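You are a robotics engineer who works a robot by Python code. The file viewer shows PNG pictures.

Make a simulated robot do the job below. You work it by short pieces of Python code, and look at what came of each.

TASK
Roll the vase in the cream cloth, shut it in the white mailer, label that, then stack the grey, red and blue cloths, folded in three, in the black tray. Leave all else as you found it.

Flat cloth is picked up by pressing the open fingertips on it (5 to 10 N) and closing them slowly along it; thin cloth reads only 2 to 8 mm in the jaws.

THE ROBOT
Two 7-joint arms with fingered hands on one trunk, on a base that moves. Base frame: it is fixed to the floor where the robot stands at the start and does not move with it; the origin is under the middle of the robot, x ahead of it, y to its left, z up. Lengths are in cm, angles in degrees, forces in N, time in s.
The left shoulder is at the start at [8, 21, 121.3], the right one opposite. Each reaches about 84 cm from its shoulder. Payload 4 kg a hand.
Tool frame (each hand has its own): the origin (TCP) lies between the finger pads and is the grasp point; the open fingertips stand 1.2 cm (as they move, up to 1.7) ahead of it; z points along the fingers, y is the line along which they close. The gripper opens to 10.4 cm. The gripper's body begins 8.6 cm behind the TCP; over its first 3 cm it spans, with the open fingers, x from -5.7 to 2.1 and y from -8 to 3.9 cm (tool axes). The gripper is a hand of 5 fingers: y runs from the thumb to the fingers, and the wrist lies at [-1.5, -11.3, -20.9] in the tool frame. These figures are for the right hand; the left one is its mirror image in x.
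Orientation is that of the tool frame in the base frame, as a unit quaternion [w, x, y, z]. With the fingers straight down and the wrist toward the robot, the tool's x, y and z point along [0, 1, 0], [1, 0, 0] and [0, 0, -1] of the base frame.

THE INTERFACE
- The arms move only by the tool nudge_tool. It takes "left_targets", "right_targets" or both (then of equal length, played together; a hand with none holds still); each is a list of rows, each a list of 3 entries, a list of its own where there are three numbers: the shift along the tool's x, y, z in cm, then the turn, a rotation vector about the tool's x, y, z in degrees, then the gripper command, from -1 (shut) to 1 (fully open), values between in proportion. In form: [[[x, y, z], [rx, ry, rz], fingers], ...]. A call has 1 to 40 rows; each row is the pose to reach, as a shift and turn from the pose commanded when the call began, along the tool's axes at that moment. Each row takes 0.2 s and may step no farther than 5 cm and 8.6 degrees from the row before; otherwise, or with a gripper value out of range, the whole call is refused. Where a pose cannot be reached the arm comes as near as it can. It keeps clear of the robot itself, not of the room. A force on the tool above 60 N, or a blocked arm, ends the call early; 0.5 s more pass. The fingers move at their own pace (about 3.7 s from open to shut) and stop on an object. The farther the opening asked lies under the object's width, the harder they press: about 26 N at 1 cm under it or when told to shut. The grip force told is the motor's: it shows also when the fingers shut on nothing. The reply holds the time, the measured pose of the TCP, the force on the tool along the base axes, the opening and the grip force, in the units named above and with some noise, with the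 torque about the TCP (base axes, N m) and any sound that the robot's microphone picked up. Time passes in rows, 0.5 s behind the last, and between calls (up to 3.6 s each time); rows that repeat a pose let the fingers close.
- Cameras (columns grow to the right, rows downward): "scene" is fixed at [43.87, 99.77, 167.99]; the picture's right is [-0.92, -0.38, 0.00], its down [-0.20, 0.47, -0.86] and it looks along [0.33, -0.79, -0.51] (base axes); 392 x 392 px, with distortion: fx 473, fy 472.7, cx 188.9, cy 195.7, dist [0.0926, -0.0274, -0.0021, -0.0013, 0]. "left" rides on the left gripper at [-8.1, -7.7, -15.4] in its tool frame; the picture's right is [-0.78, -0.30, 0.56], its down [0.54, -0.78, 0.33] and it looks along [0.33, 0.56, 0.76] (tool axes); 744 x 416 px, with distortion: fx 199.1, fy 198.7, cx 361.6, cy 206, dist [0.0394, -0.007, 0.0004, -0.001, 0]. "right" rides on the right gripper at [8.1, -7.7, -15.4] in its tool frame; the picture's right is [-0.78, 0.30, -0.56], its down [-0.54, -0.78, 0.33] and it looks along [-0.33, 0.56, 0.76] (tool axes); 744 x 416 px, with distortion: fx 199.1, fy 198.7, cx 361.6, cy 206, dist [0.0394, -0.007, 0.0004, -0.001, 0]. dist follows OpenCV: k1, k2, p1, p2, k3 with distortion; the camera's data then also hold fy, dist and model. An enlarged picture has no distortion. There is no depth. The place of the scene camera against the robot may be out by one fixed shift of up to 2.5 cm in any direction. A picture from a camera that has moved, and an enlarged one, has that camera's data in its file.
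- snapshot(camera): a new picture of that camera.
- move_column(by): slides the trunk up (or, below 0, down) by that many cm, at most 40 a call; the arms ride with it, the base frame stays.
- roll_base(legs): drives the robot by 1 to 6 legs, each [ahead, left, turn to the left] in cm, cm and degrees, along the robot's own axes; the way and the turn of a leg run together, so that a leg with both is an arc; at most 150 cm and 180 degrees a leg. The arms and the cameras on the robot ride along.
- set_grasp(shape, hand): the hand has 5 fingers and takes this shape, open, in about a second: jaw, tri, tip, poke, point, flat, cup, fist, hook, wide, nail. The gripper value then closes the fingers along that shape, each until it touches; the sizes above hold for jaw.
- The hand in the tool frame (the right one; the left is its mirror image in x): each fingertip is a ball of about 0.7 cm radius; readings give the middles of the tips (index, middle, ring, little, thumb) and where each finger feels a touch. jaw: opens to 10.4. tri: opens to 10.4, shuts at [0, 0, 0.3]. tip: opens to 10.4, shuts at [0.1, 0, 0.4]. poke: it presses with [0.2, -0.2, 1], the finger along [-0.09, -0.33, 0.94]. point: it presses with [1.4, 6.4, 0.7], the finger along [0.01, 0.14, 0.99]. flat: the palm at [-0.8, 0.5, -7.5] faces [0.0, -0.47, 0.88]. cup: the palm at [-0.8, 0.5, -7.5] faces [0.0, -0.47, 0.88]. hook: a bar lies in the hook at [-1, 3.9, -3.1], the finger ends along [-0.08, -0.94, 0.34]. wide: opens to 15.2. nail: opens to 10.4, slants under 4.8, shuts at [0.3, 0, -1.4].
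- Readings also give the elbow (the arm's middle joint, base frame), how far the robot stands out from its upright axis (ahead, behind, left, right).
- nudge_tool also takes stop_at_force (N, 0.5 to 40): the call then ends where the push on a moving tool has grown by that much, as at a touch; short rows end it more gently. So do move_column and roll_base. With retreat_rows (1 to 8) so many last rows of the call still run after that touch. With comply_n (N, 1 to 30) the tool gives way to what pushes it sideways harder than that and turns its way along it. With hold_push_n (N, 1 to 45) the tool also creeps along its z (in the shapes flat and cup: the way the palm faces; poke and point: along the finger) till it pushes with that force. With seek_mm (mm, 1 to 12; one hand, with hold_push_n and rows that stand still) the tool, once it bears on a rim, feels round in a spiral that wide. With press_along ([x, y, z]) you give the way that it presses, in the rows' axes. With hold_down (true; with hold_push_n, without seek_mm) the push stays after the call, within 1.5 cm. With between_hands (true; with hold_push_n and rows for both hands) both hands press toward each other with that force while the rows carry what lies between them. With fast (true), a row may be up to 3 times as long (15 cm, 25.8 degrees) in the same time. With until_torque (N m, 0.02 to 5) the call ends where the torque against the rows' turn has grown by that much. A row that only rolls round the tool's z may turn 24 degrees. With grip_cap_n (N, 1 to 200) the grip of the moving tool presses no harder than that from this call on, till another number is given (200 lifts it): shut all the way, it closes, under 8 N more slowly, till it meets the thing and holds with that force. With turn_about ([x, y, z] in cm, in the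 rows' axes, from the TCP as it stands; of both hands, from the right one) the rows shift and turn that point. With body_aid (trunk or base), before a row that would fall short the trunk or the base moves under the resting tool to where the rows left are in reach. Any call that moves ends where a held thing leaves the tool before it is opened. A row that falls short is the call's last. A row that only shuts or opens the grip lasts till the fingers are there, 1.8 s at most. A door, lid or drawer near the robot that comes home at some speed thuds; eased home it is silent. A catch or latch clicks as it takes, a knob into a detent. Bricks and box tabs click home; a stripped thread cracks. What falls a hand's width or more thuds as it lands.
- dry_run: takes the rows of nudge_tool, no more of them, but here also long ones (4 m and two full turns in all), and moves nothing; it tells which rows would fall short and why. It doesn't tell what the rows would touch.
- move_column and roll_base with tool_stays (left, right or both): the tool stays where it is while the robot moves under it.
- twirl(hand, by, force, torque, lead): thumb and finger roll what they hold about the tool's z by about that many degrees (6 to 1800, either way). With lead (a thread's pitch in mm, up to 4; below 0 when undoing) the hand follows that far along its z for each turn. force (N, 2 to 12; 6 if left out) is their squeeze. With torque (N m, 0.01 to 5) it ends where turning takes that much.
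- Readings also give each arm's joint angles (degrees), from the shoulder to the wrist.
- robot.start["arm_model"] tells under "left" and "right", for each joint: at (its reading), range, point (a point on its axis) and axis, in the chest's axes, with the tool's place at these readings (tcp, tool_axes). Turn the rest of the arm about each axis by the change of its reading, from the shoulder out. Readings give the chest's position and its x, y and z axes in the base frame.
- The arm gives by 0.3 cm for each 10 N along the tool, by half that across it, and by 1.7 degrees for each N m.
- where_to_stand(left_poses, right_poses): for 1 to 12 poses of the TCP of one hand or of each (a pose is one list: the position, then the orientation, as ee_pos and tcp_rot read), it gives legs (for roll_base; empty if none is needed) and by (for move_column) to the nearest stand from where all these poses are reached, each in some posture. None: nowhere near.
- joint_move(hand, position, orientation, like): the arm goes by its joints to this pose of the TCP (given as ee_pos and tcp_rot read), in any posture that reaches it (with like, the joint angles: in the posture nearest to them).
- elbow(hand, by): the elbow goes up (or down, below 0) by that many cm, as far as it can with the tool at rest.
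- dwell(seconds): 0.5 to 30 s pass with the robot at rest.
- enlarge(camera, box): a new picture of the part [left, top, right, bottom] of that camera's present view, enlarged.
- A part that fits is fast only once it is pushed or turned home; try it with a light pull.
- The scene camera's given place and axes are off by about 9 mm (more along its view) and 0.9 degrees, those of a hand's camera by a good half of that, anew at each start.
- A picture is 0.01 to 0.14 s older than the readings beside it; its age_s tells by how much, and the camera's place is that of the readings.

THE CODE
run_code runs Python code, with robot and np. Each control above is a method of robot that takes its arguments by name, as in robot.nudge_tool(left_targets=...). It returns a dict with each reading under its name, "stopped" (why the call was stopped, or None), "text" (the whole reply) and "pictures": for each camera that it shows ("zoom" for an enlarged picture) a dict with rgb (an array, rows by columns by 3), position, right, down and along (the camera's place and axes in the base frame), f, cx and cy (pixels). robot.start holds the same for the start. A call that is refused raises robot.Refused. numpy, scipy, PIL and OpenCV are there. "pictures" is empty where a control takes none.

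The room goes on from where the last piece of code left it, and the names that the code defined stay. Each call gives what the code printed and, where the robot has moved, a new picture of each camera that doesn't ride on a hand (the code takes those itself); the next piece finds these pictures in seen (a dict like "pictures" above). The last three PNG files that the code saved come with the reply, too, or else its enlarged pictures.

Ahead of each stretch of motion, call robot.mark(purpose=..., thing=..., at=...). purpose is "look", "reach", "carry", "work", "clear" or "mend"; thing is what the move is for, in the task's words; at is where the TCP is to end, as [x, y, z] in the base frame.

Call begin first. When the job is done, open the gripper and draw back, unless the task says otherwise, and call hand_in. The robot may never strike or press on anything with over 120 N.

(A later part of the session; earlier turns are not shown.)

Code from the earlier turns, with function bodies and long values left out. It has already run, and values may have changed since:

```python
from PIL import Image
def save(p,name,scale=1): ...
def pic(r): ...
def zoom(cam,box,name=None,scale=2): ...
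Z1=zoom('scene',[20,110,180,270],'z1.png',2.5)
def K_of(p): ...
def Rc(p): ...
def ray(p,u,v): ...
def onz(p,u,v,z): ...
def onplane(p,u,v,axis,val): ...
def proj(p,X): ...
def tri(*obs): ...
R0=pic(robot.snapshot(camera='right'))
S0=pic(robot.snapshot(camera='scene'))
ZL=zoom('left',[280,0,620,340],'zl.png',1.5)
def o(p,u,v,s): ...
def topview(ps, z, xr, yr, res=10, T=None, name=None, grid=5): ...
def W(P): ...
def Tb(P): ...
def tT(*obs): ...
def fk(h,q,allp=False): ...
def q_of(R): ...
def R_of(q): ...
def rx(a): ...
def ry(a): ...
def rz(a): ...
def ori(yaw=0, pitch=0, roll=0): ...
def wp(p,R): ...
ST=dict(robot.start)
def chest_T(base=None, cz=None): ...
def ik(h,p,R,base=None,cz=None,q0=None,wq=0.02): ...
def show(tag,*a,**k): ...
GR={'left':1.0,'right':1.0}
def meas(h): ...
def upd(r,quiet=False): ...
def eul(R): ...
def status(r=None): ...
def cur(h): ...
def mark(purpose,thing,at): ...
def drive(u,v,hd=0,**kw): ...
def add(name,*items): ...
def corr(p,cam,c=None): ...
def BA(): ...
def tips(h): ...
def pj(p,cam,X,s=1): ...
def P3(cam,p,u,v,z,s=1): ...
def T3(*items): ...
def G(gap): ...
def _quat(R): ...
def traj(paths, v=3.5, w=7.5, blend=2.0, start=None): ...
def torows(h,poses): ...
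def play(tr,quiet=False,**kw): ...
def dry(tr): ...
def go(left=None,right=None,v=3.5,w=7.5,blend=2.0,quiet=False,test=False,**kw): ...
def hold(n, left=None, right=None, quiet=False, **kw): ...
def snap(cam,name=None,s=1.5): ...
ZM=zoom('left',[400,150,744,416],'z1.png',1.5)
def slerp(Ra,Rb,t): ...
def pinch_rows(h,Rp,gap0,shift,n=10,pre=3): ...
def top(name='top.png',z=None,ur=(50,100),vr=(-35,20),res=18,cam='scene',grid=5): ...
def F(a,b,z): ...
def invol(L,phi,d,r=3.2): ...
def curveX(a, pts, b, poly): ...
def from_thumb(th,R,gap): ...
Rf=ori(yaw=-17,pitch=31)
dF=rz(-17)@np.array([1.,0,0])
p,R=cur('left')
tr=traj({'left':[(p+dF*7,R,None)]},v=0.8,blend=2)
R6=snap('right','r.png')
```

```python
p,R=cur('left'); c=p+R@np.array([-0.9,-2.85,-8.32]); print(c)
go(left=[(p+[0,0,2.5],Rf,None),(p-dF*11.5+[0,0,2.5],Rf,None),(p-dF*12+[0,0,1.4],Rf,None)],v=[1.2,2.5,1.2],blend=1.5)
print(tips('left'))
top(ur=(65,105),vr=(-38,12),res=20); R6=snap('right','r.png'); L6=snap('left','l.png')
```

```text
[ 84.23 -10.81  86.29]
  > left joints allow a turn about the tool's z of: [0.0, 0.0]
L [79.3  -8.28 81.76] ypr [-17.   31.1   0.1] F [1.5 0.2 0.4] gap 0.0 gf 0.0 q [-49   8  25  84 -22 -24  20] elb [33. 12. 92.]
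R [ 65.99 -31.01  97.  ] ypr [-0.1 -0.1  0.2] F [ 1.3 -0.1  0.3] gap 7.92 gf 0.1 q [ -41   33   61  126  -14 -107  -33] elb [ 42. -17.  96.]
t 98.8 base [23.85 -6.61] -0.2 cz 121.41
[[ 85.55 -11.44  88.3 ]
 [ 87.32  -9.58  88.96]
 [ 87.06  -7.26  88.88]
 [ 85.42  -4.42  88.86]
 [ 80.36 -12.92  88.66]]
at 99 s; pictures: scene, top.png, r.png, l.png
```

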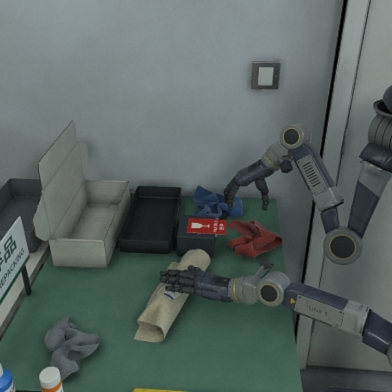

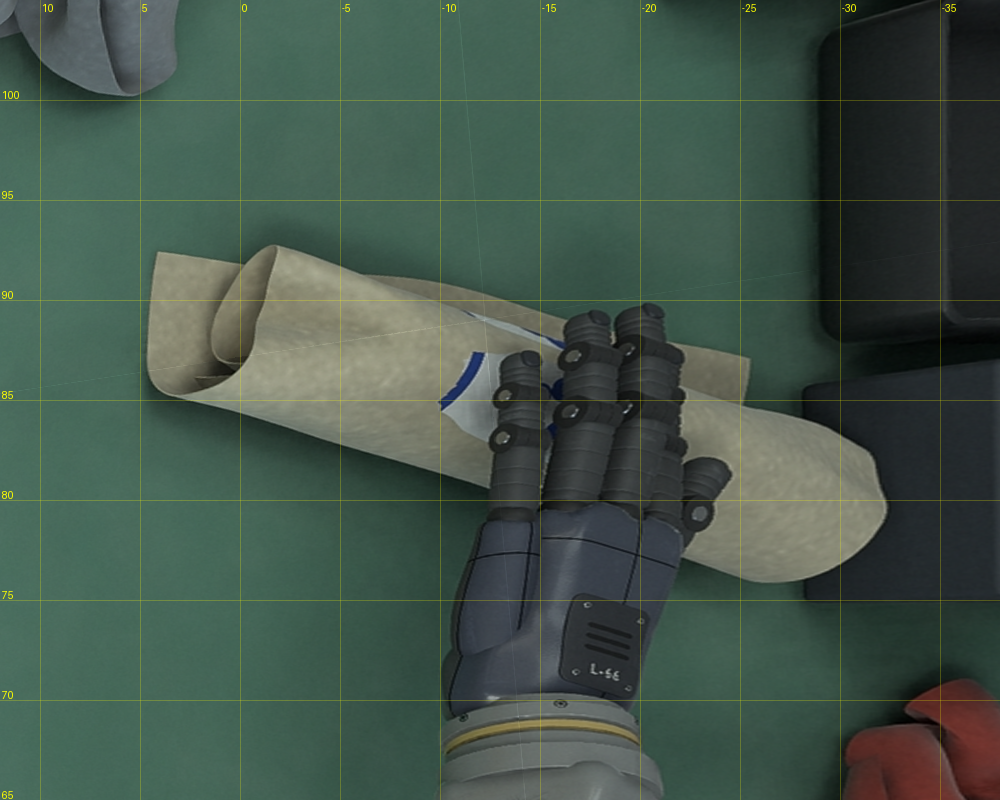

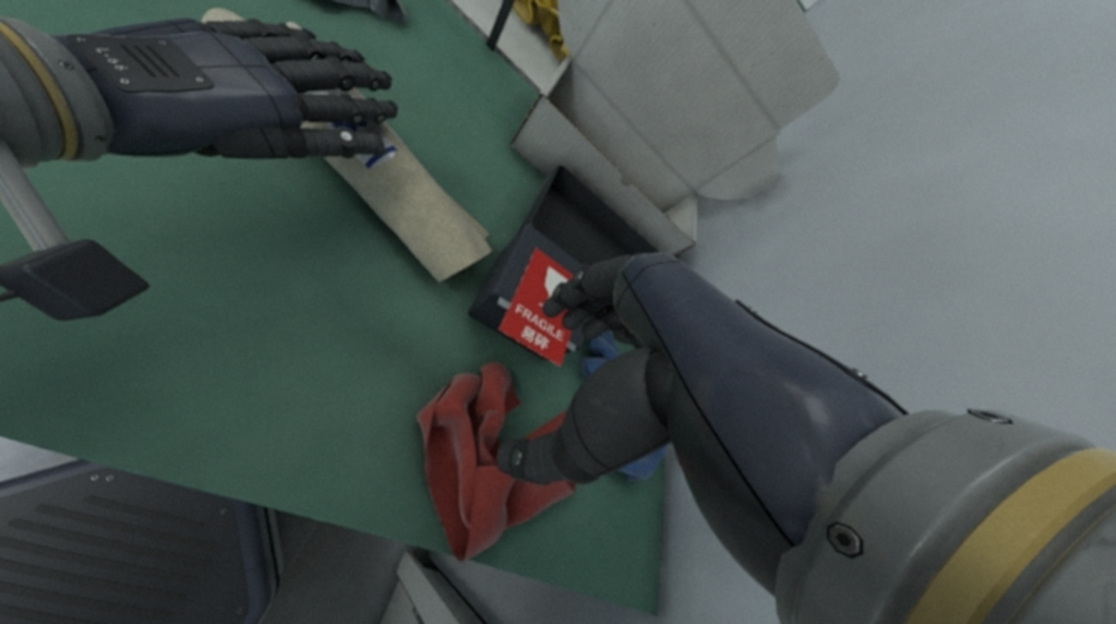

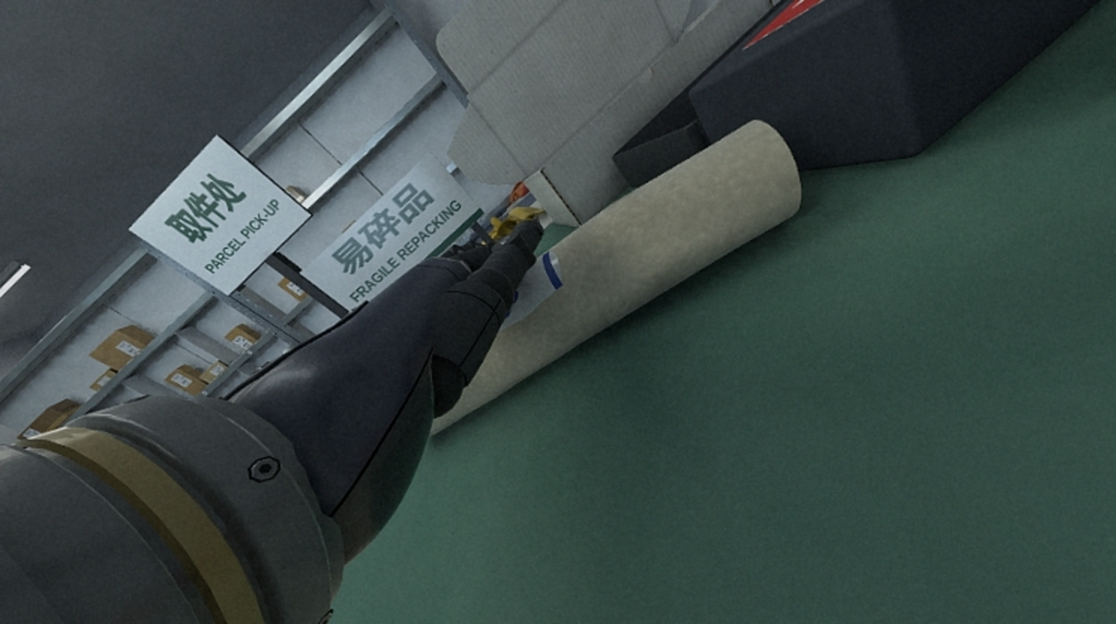

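```python
p,R=cur('left')
d2=rz(-12)@np.array([1.,0,0]); Rf2=ori(yaw=-10,pitch=31)
tr=traj({'left':[(p+d2*16.5,Rf2,None)]},v=0.9,blend=2)
tr['left']=[(p,R,1.0)]*8+tr['left']
play(tr,hold_push_n=6)
top(ur=(70,110),vr=(-38,12),res=20); R6=snap('right','r.png'); L6=snap('left','l.png')
```

```text
> left joints allow a turn about the tool's z of: [0.0, 0.0]
L [ 95.75 -11.97  80.5 ] ypr [-10.2  31.2  -0.4] F [-0.3  1.5  7.5] gap 0.0 gf 0.0 q [-41  50  58  33 -79  -3  37] elb [ 47.  -2. 101.]
R [ 65.96 -31.03  97.01] ypr [-0.1 -0.1  0.2] F [ 1.3 -0.1  0.3] gap 7.92 gf 0.0 q [ -41   33   61  126  -14 -107  -33] elb [ 42. -17.  96.]
t 104.9 base [23.85 -6.6 ] -0.2 cz 121.41
at 105 s; pictures: scene, top.png, r.png, l.png
```

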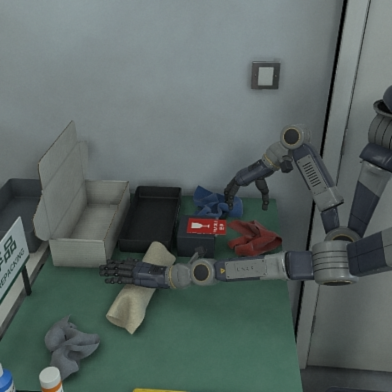

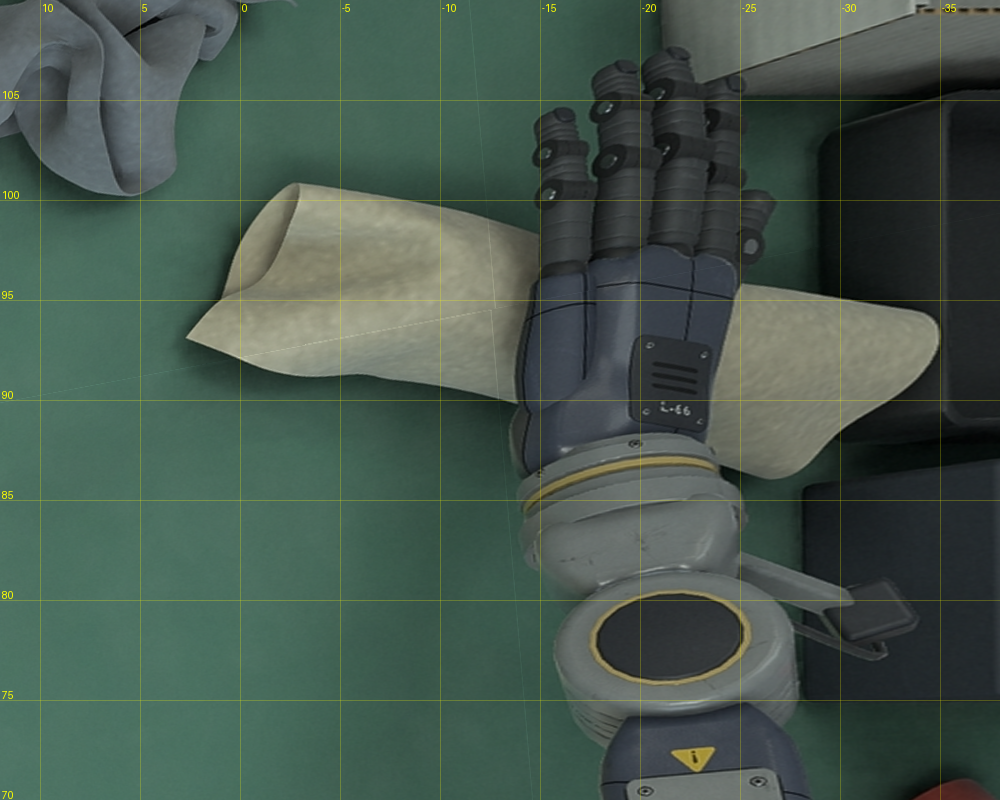

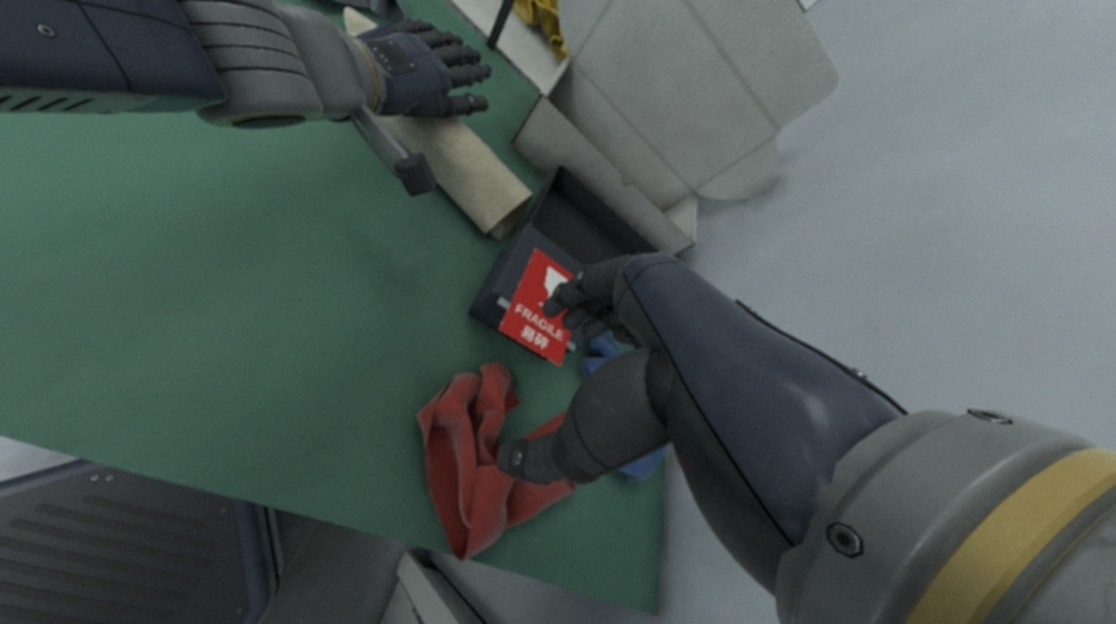

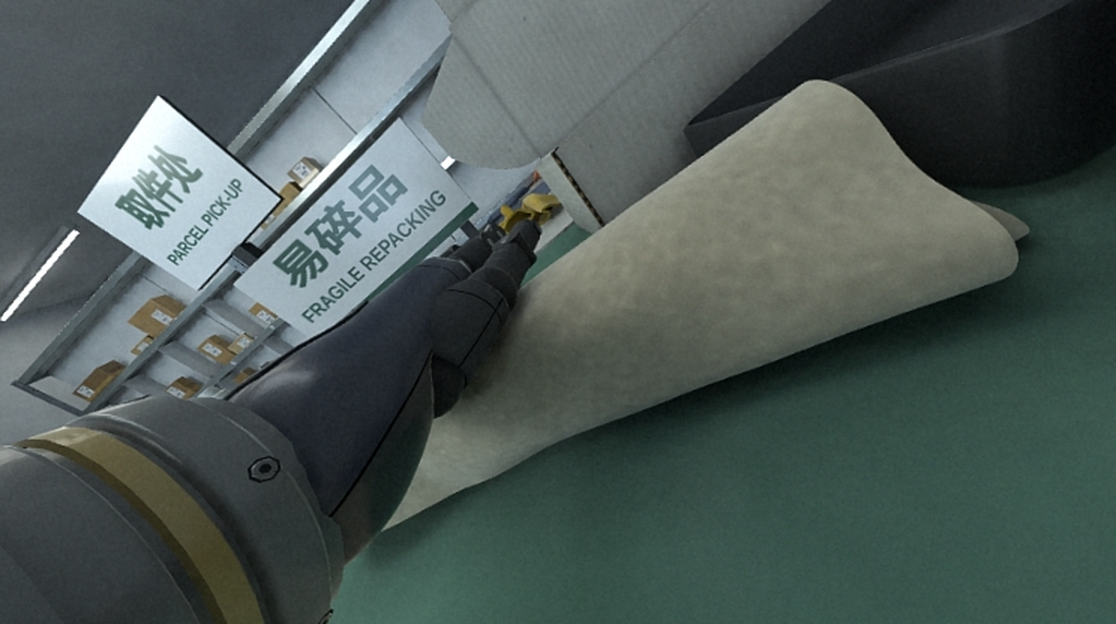

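```python
p,R=cur('left')
mark('clear','vase',[78,4,99])
go(left=[(p+[0,0,4],R,None),([86,-3,93],ori(yaw=-10,pitch=22),None),([78,4,99],ori(yaw=-10,pitch=15),None)],v=[1.5,3,3],blend=1.5)
top(ur=(70,110),vr=(-38,12),res=20); R6=snap('right','r.png'); L6=snap('left','l.png')
```

```text
> left joints allow a turn about the tool's z of: [210.0, -200.0]
L [77.76  4.02 98.82] ypr [-9.9 15.3  0.3] F [0.1 0.1 1.1] gap 0.0 gf 0.0 q [-38  28  33 111  -8 -82 -12] elb [41.  5. 94.]
R [ 65.99 -31.01  97.  ] ypr [-0.1 -0.1  0.2] F [ 0.9 -0.9 -0.1] gap 7.95 gf 0.0 q [ -41   33   61  126  -14 -107  -33] elb [ 42. -17.  96.]
t 108.2 base [23.85 -6.61] -0.2 cz 121.37
at 108 s; pictures: scene, top.png, r.png, l.png
```

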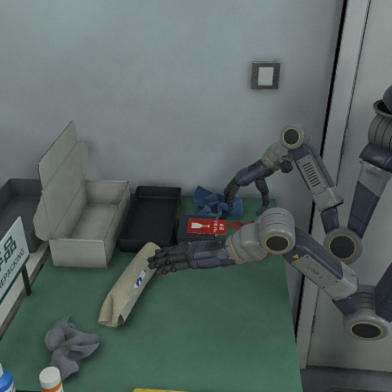

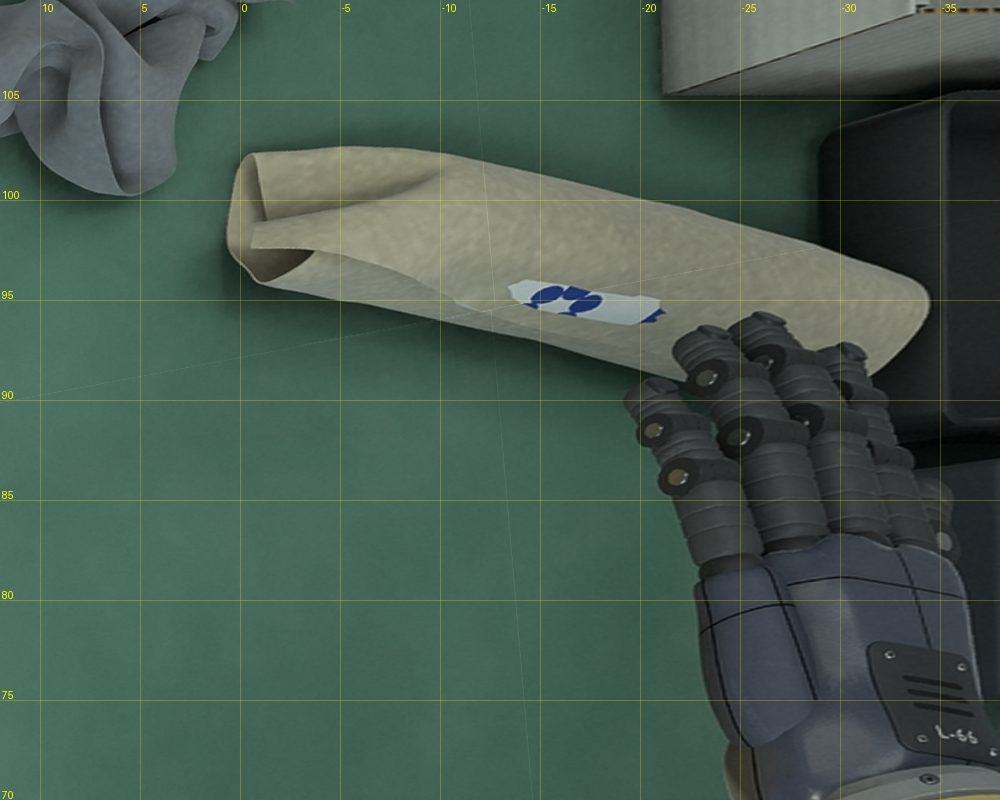

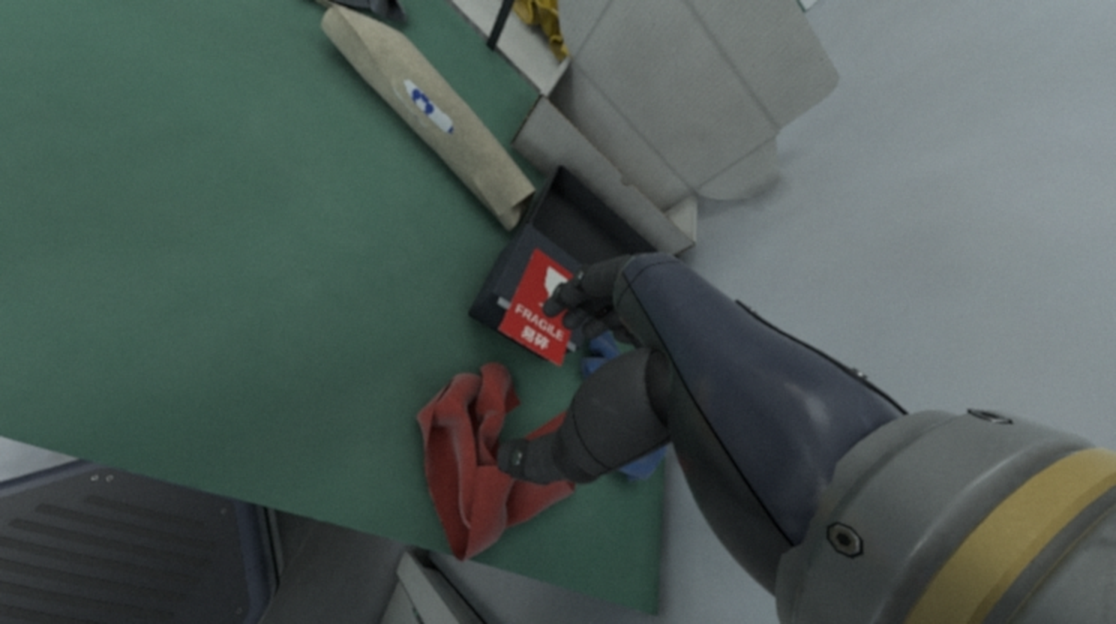

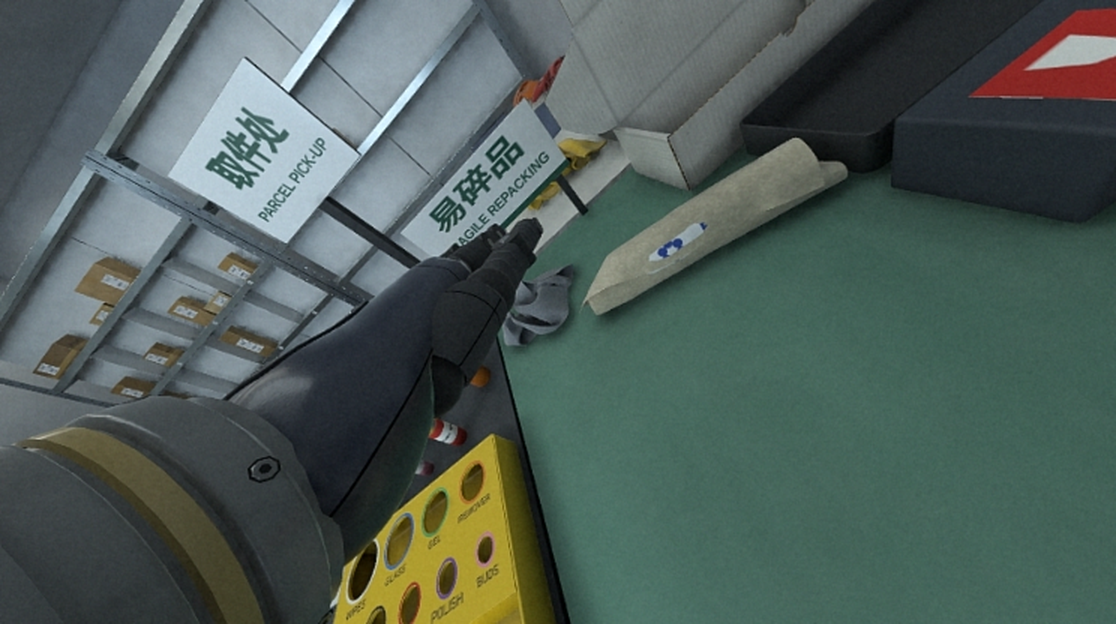

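```python
ZA=zoom('left',[375,80,585,220],'z1.png',1.5); ZB=zoom('right',[190,0,390,160],'z2.png',1.5); Zv=zoom('scene',[85,235,180,330],'z3.png',2.5)
```

```text
at 108 s; pictures: z1.png, z2.png, z3.png
```

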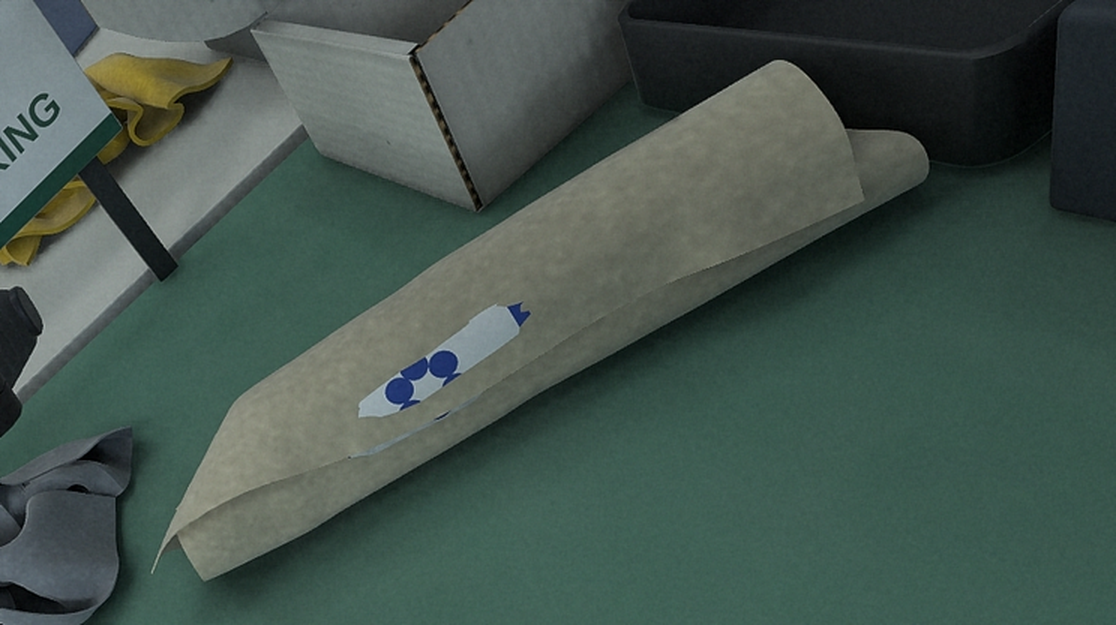

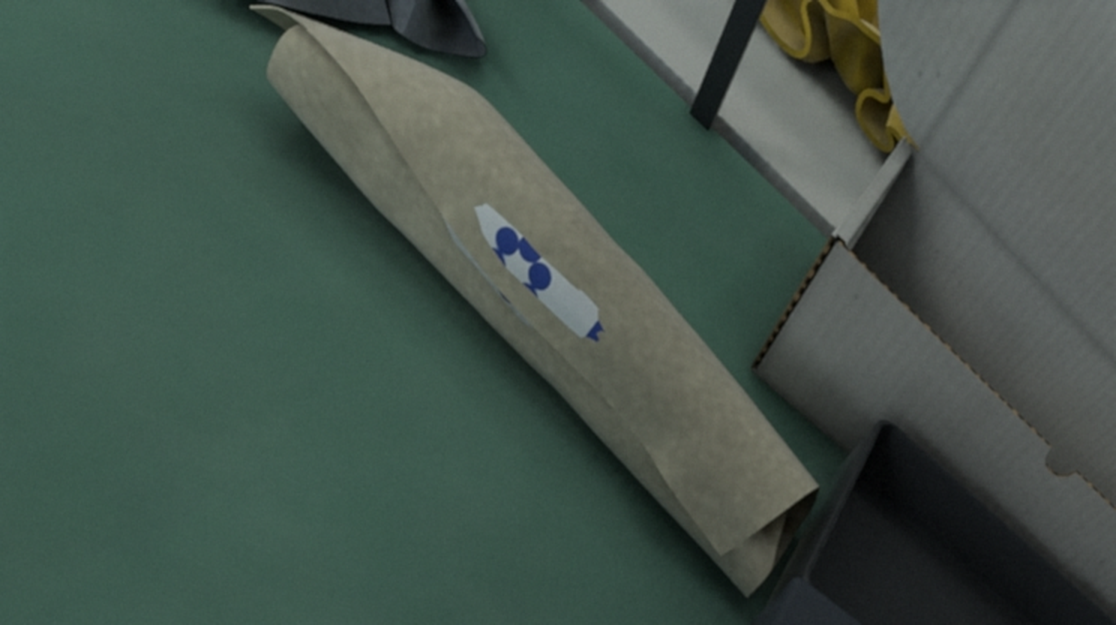

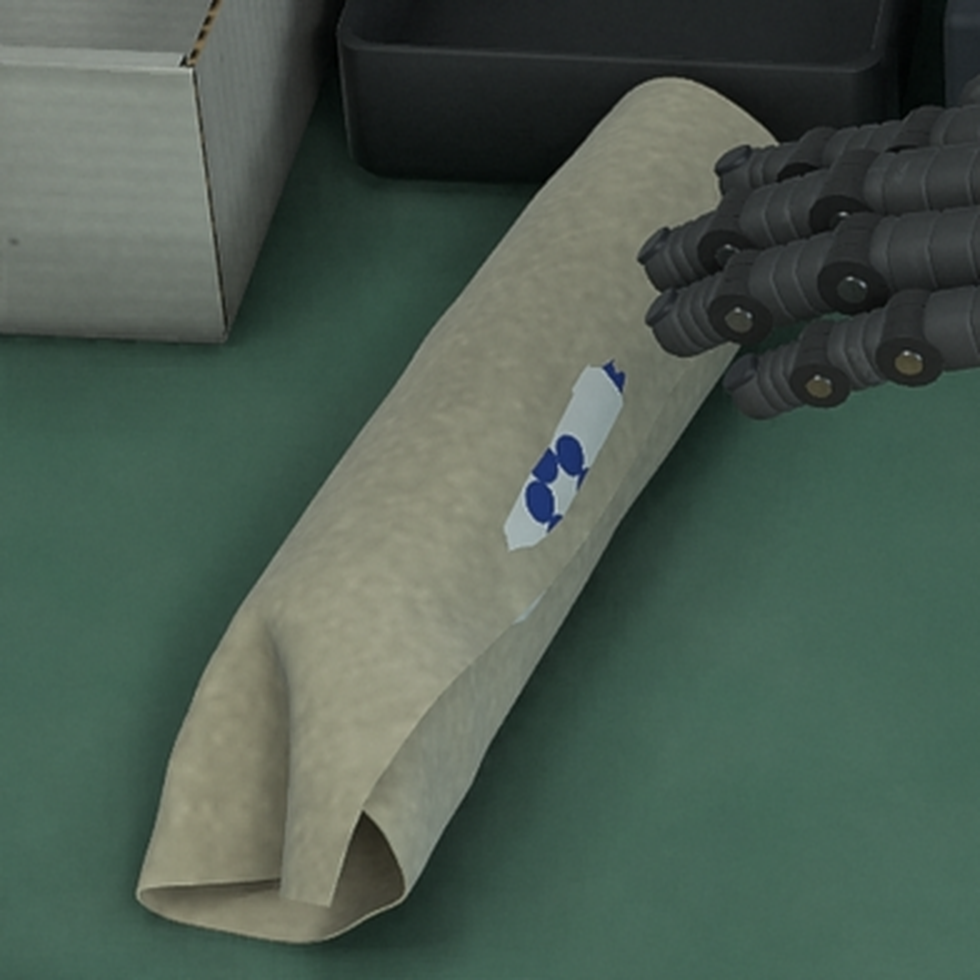

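```python
def crop(p,box,s,name):
    im=Image.fromarray(p['rgb']).crop(box); im=im.resize((int(im.width*s),int(im.height*s)),Image.BICUBIC); im.save(name)
crop(R0,(0,100,360,260),3,'z1.png'); crop(ZL,(300,120,600,380),3.5,'z2.png')
print('switch',T3(('scene',S0,266,76,1),('right',R0,1130,10,1.5)))
for uv in[(300,369),(308,367),(391,367)]: print(uv,P3('scene',S0,*uv,0))
for uv in [(801,299),(895,339),(871,364),(905,375),(1115,453),(778,318)]: print(uv,P3('left',ZL,*uv,0,1.5))
print('tray corner',T3(('left',ZL,647,392,1.5),('right',R0,349,302,1.5)),T3(('left',ZL,535,504,1.5),('right',R0,126,250,1.5)))
print('shelf left corner',T3(('left',ZL,533,537,1.5),('right',R0,65,260,1.5)))
Zs=zoom('scene',[280,60,392,392],'z3.png',2.5)
```

```text
switch (array([ 61.84, -63.58, 123.43]), [0.77, 0.77])
(300, 369) [ 38.42 -58.16   0.  ]
(308, 367) [ 34.94 -59.54   0.  ]
(391, 367) [  0.4  -63.25   0.  ]
(801, 299) [ 59.58 -65.8    0.  ]
(895, 339) [ 41.92 -64.93   0.  ]
(871, 364) [ 41.49 -58.11   0.  ]
(905, 375) [ 36.48 -58.77   0.  ]
(1115, 453) [ 11.85 -60.43   0.  ]
(778, 318) [ 60.06 -59.48   0.  ]
tray corner (array([ 61.83, -21.03,  30.68]), [0.19, 0.19]) (array([61.25, 11.46, 31.81]), [0.03, 0.03])
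shelf left corner (array([57.34, 16.65, 30.87]), [0.2, 0.2])
at 108 s; pictures: z1.png, z2.png, z3.png
```

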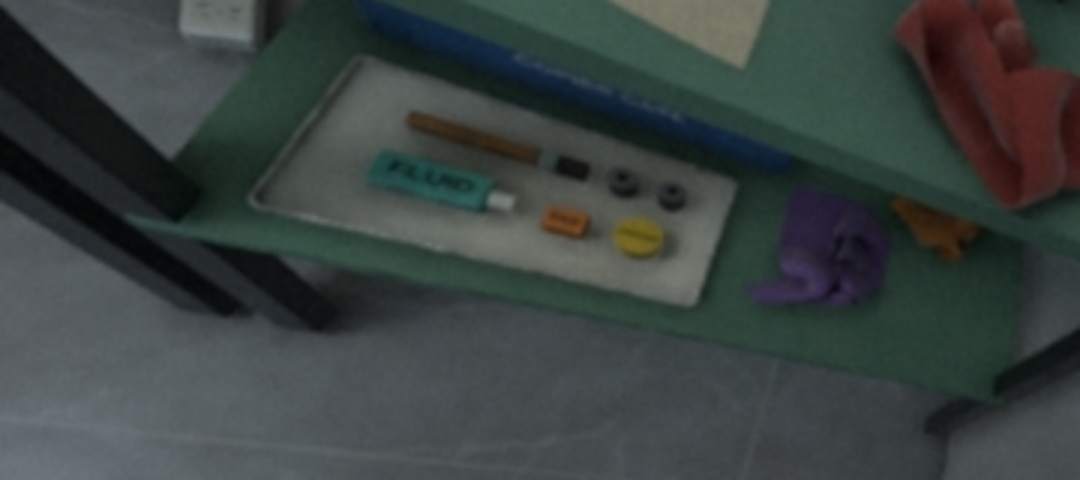

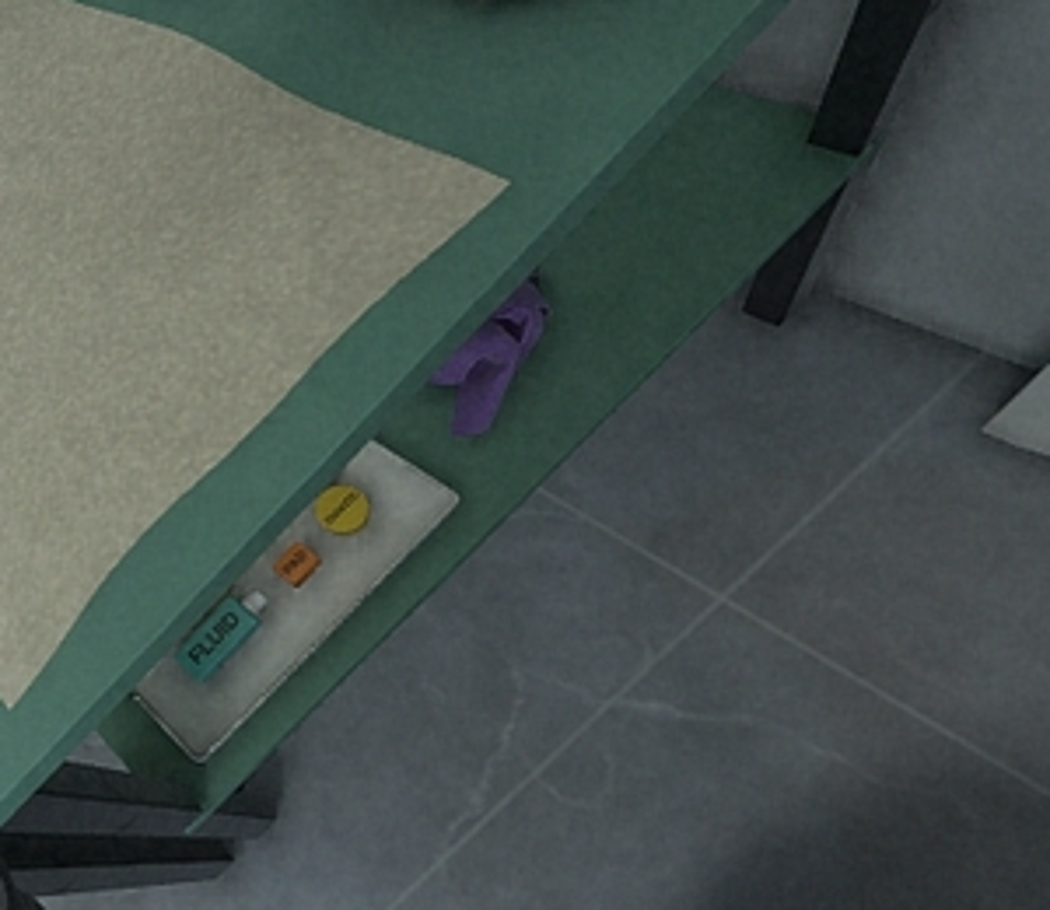

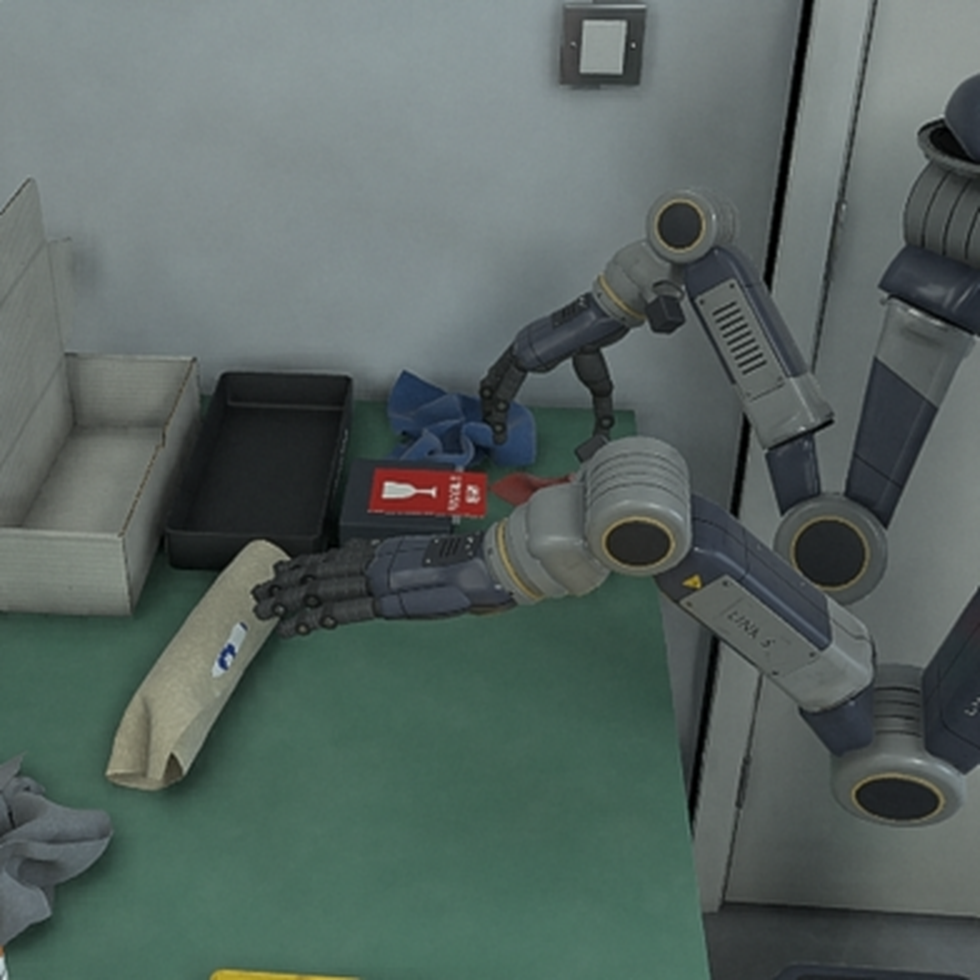

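```python
mark('reach','vase',[94,-14,98.8])
upd(robot.set_grasp(shape='jaw',hand='left'),quiet=True); GR['left']=1.0
r=drive(39,-25,0); print(r['stands out'])
Zs=zoom('scene',[230,60,392,392],'z3.png',2.5); R6=snap('right','r.png'); L6=snap('left','l.png')
```

```text
L [ 92.82 -13.81  98.81] ypr [-9.4 15.2  0.4] F [0.4 0.9 0.3] gap 9.49 gf 0.0 q [-38  28  33 111  -8 -82 -12] elb [ 56. -13.  94.]
R [ 81.31 -48.93  97.  ] ypr [ 0.3  0.1 -0.1] F [ 0.5  0.7 -0.4] gap 7.95 gf 0.0 q [ -41   32   61  126  -14 -106  -33] elb [ 57. -35.  96.]
t 111.5 base [ 38.99 -24.56] 0.2 cz 121.37
[61.0, 27.0, 30.0, 30.0]
at 113 s; pictures: scene, z3.png, r.png, l.png
```

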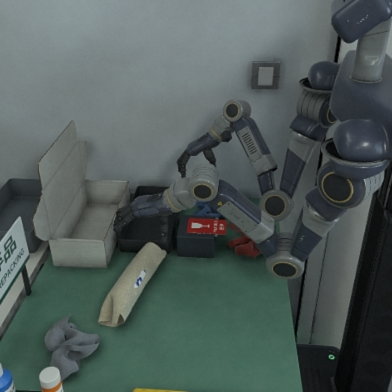

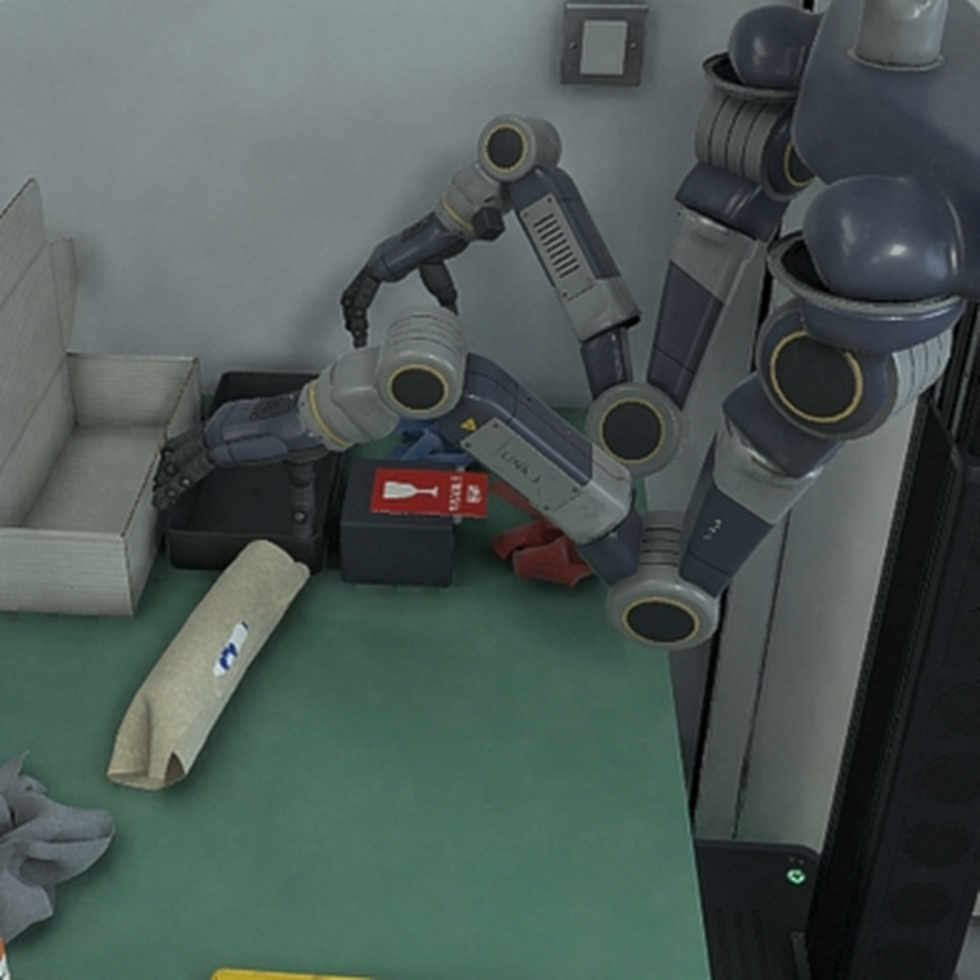

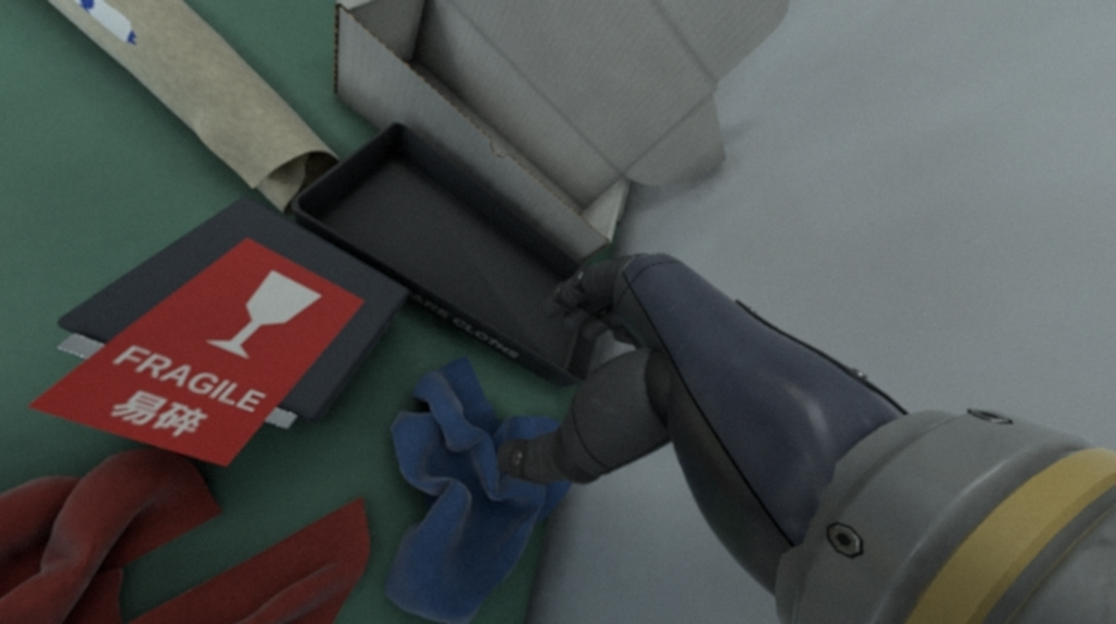

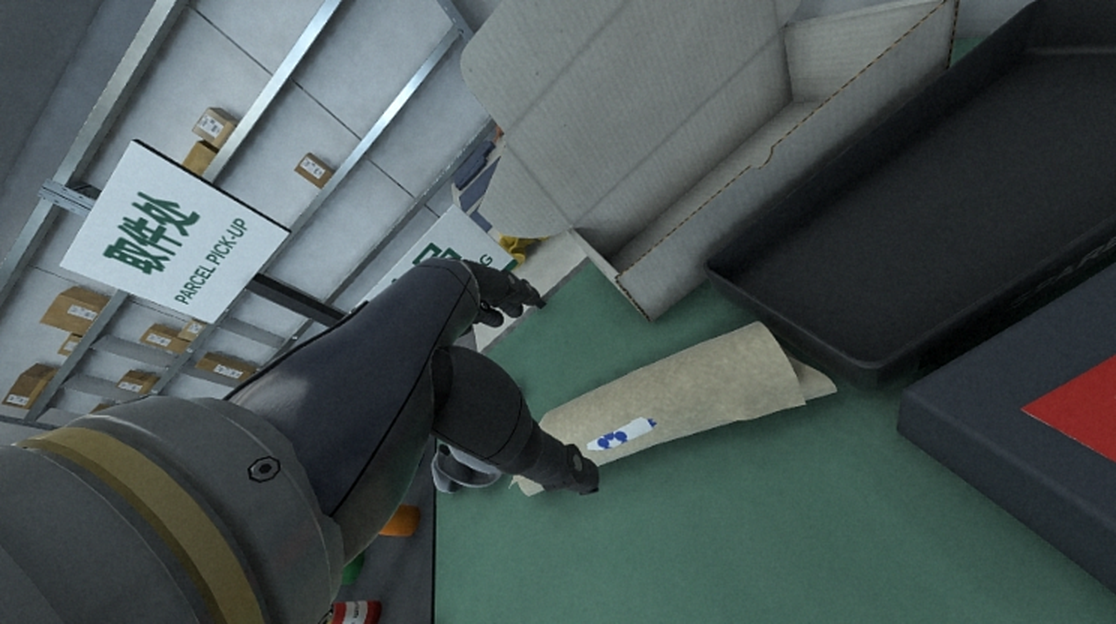

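```python
for nme,a,b in [('Lear top outer',(452,48),(79,672)),('Lear hinge top',(557,97),(134,512)),('flap L base',(567,96),(139,490)),('flap L top',(668,40),(117,320)),('flap R top',(904,318),(322,66)),('flap R base',(795,364),(352,192)),('Rear top outer',(802,442),(404,188)),('Rear hinge top',(790,369),(356,200)),('Lear low outer',(398,92),(98,766)),('hinge R',(622,425),(392,425)),('front R top',(724,614),(660,434)),('front L top',(416,293),(508,800))]:
    print(nme,T3(('left',ZM,*a,1.5),('scene',Z1,*b,2.5)))
print('flower',T3(('left',ZA,421,385,1.5),('right',ZB,520,264,1.5),('scene',Zv,563,488,2.5)))
print('band',T3(('left',ZA,521,314,1.5),('right',ZB,596,331,1.5),('scene',Zv,615,376,2.5)))
print('white end',T3(('left',ZA,360,410,1.5),('right',ZB,480,207,1.5),('scene',Zv,510,548,2.5)))
print('tail L corner',T3(('left',ZA,152,573,1.5),('right',ZB,251,7,1.5),('scene',Zv,330,906,2.5)))
print('tail R corner',T3(('left',ZA,863,202,1.5),('right',ZB,722,555,1.5),('left',L6,806,404,1.5),('right',R6,254,187,1.5)))
print('inner R',T3(('left',L6,836,390,1.5),('right',R6,283,211,1.5),('right',ZB,747,597,1.5)))
print('L6 flower',pj(L6,'left',T3(('left',ZA,421,385,1.5),('right',ZB,520,264,1.5),('scene',Zv,563,488,2.5))[0],1.5))
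topview([corr(L6,'left')],83.3,(85,110),(-35,10),res=20,T=W,name='z1.png'); topview([corr(ZB,'right')],83.3,(85,110),(-35,10),res=20,T=W,name='z2.png'); topview([corr(Zv,'scene')],83.3,(85,110),(-35,10),res=20,T=W,name='z3.png')
```

```text
Lear top outer (array([120.49, -13.85, 100.82]), [0.02, 0.02])
Lear hinge top (array([120.53, -22.07, 103.96]), [0.23, 0.23])
flap L base (array([120.43, -22.53, 104.63]), [0.06, 0.06])
flap L top (array([120.69, -23.43, 112.03]), [0.36, 0.36])
flap R top (array([120.76, -53.26, 112.03]), [0.08, 0.08])
flap R base (array([120.55, -54.3 , 104.49]), [0.01, 0.01])
Rear top outer (array([120.59, -62.92, 100.91]), [0.06, 0.06])
Rear hinge top (array([120.45, -54.51, 103.95]), [0.03, 0.03])
Lear low outer (array([120.82, -14.3 ,  95.51]), [0.13, 0.13])
hinge R (array([120.44, -55.21,  89.93]), [0.01, 0.01])
front R top (array([105.27, -54.9 ,  90.1 ]), [0.11, 0.11])
front L top (array([105.15, -20.96,  90.04]), [0.05, 0.05])
flower (array([ 93.57, -10.86,  84.73]), [0.14, 0.04, 0.11])
band (array([ 92.89, -15.03,  85.01]), [0.14, 0.06, 0.11])
white end (array([94.44, -8.41, 85.  ]), [0.24, 0.06, 0.21])
tail L corner (array([96.5 ,  2.85, 83.79]), [0.15, 0.08, 0.08])
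tail R corner (array([ 89.11, -25.25,  82.37]), [0.03, 0.15, 0.2, 0.04])
inner R (array([ 89.04, -27.5 ,  81.39]), [0.35, 0.15, 0.27])
L6 flower [[611.69 445.77]]
at 113 s; pictures: z1.png, z2.png, z3.png
```

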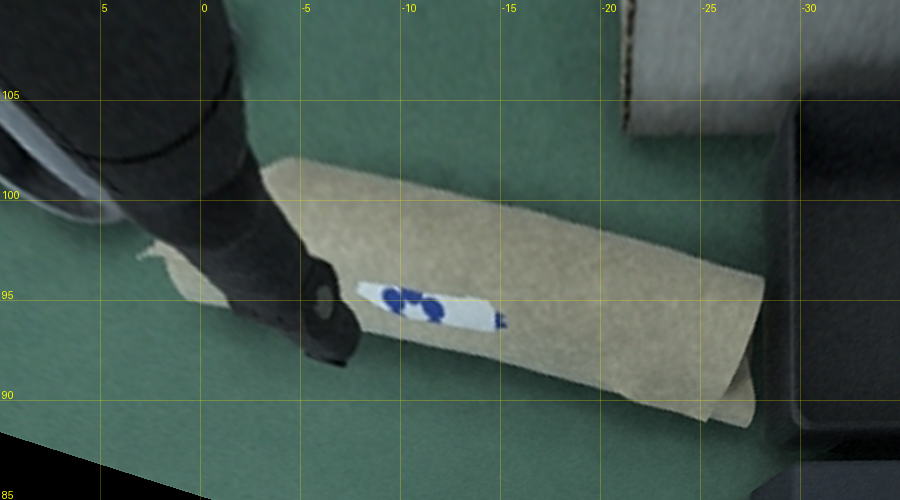

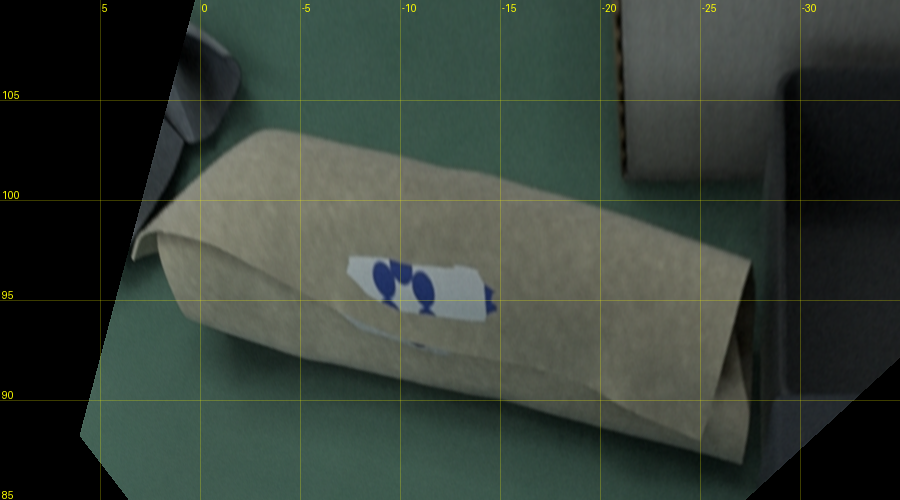

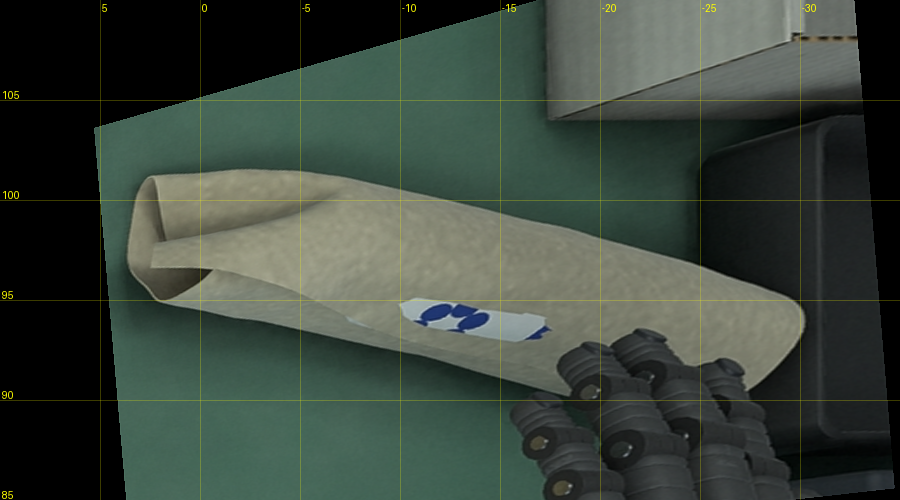

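```python
Rr_=ori(yaw=-13.5,pitch=-14); Pr=np.array([95.85,-12.5,82.95])
mark('reach','vase',Pr)
pa=[(Pr+[0.5,0,7],Rr_,G(9)),(Pr,Rr_,G(8.8))]
go(left=pa,v=[2.5,1.3],test=True)
go(left=pa,v=[2.5,1.3],w=5)
print(tips('left'))
Zv=zoom('scene',[85,225,190,330],'z3.png',2); L6=snap('left','l.png')
```

```text
12 rows: every row is in reach
left fingertips at the last pose, as now bent (base frame): [[100.9, 16.7, 81.2], [100.8, 18.4, 81.2], [100.7, 20.1, 81.5], [100.7, 21.6, 83.3], [89.5, 16.5, 84.2]]
  > left joints allow a turn about the tool's z of: [80.0, -100.0]
L [ 95.9  -12.49  82.98] ypr [-13.5 -14.    0. ] F [-0.2 -2.1  0.6] gap 9.02 gf 0.0 q [-26  38  31  72 -12 -83 -18] elb [ 62. -13.  97.]
R [ 81.33 -48.91  97.  ] ypr [ 0.3  0.1 -0.1] F [ 0.5  0.9 -0.3] gap 7.95 gf 0.0 q [ -41   32   61  126  -14 -106  -33] elb [ 57. -35.  96.]
t 116.7 base [ 38.99 -24.56] 0.2 cz 121.37
[[100.42 -14.22  81.39]
 [100.98 -12.6   81.43]
 [101.37 -11.02  81.7 ]
 [102.15  -9.58  83.28]
 [ 90.94 -11.22  83.98]]
at 117 s; pictures: scene, z3.png, l.png
```

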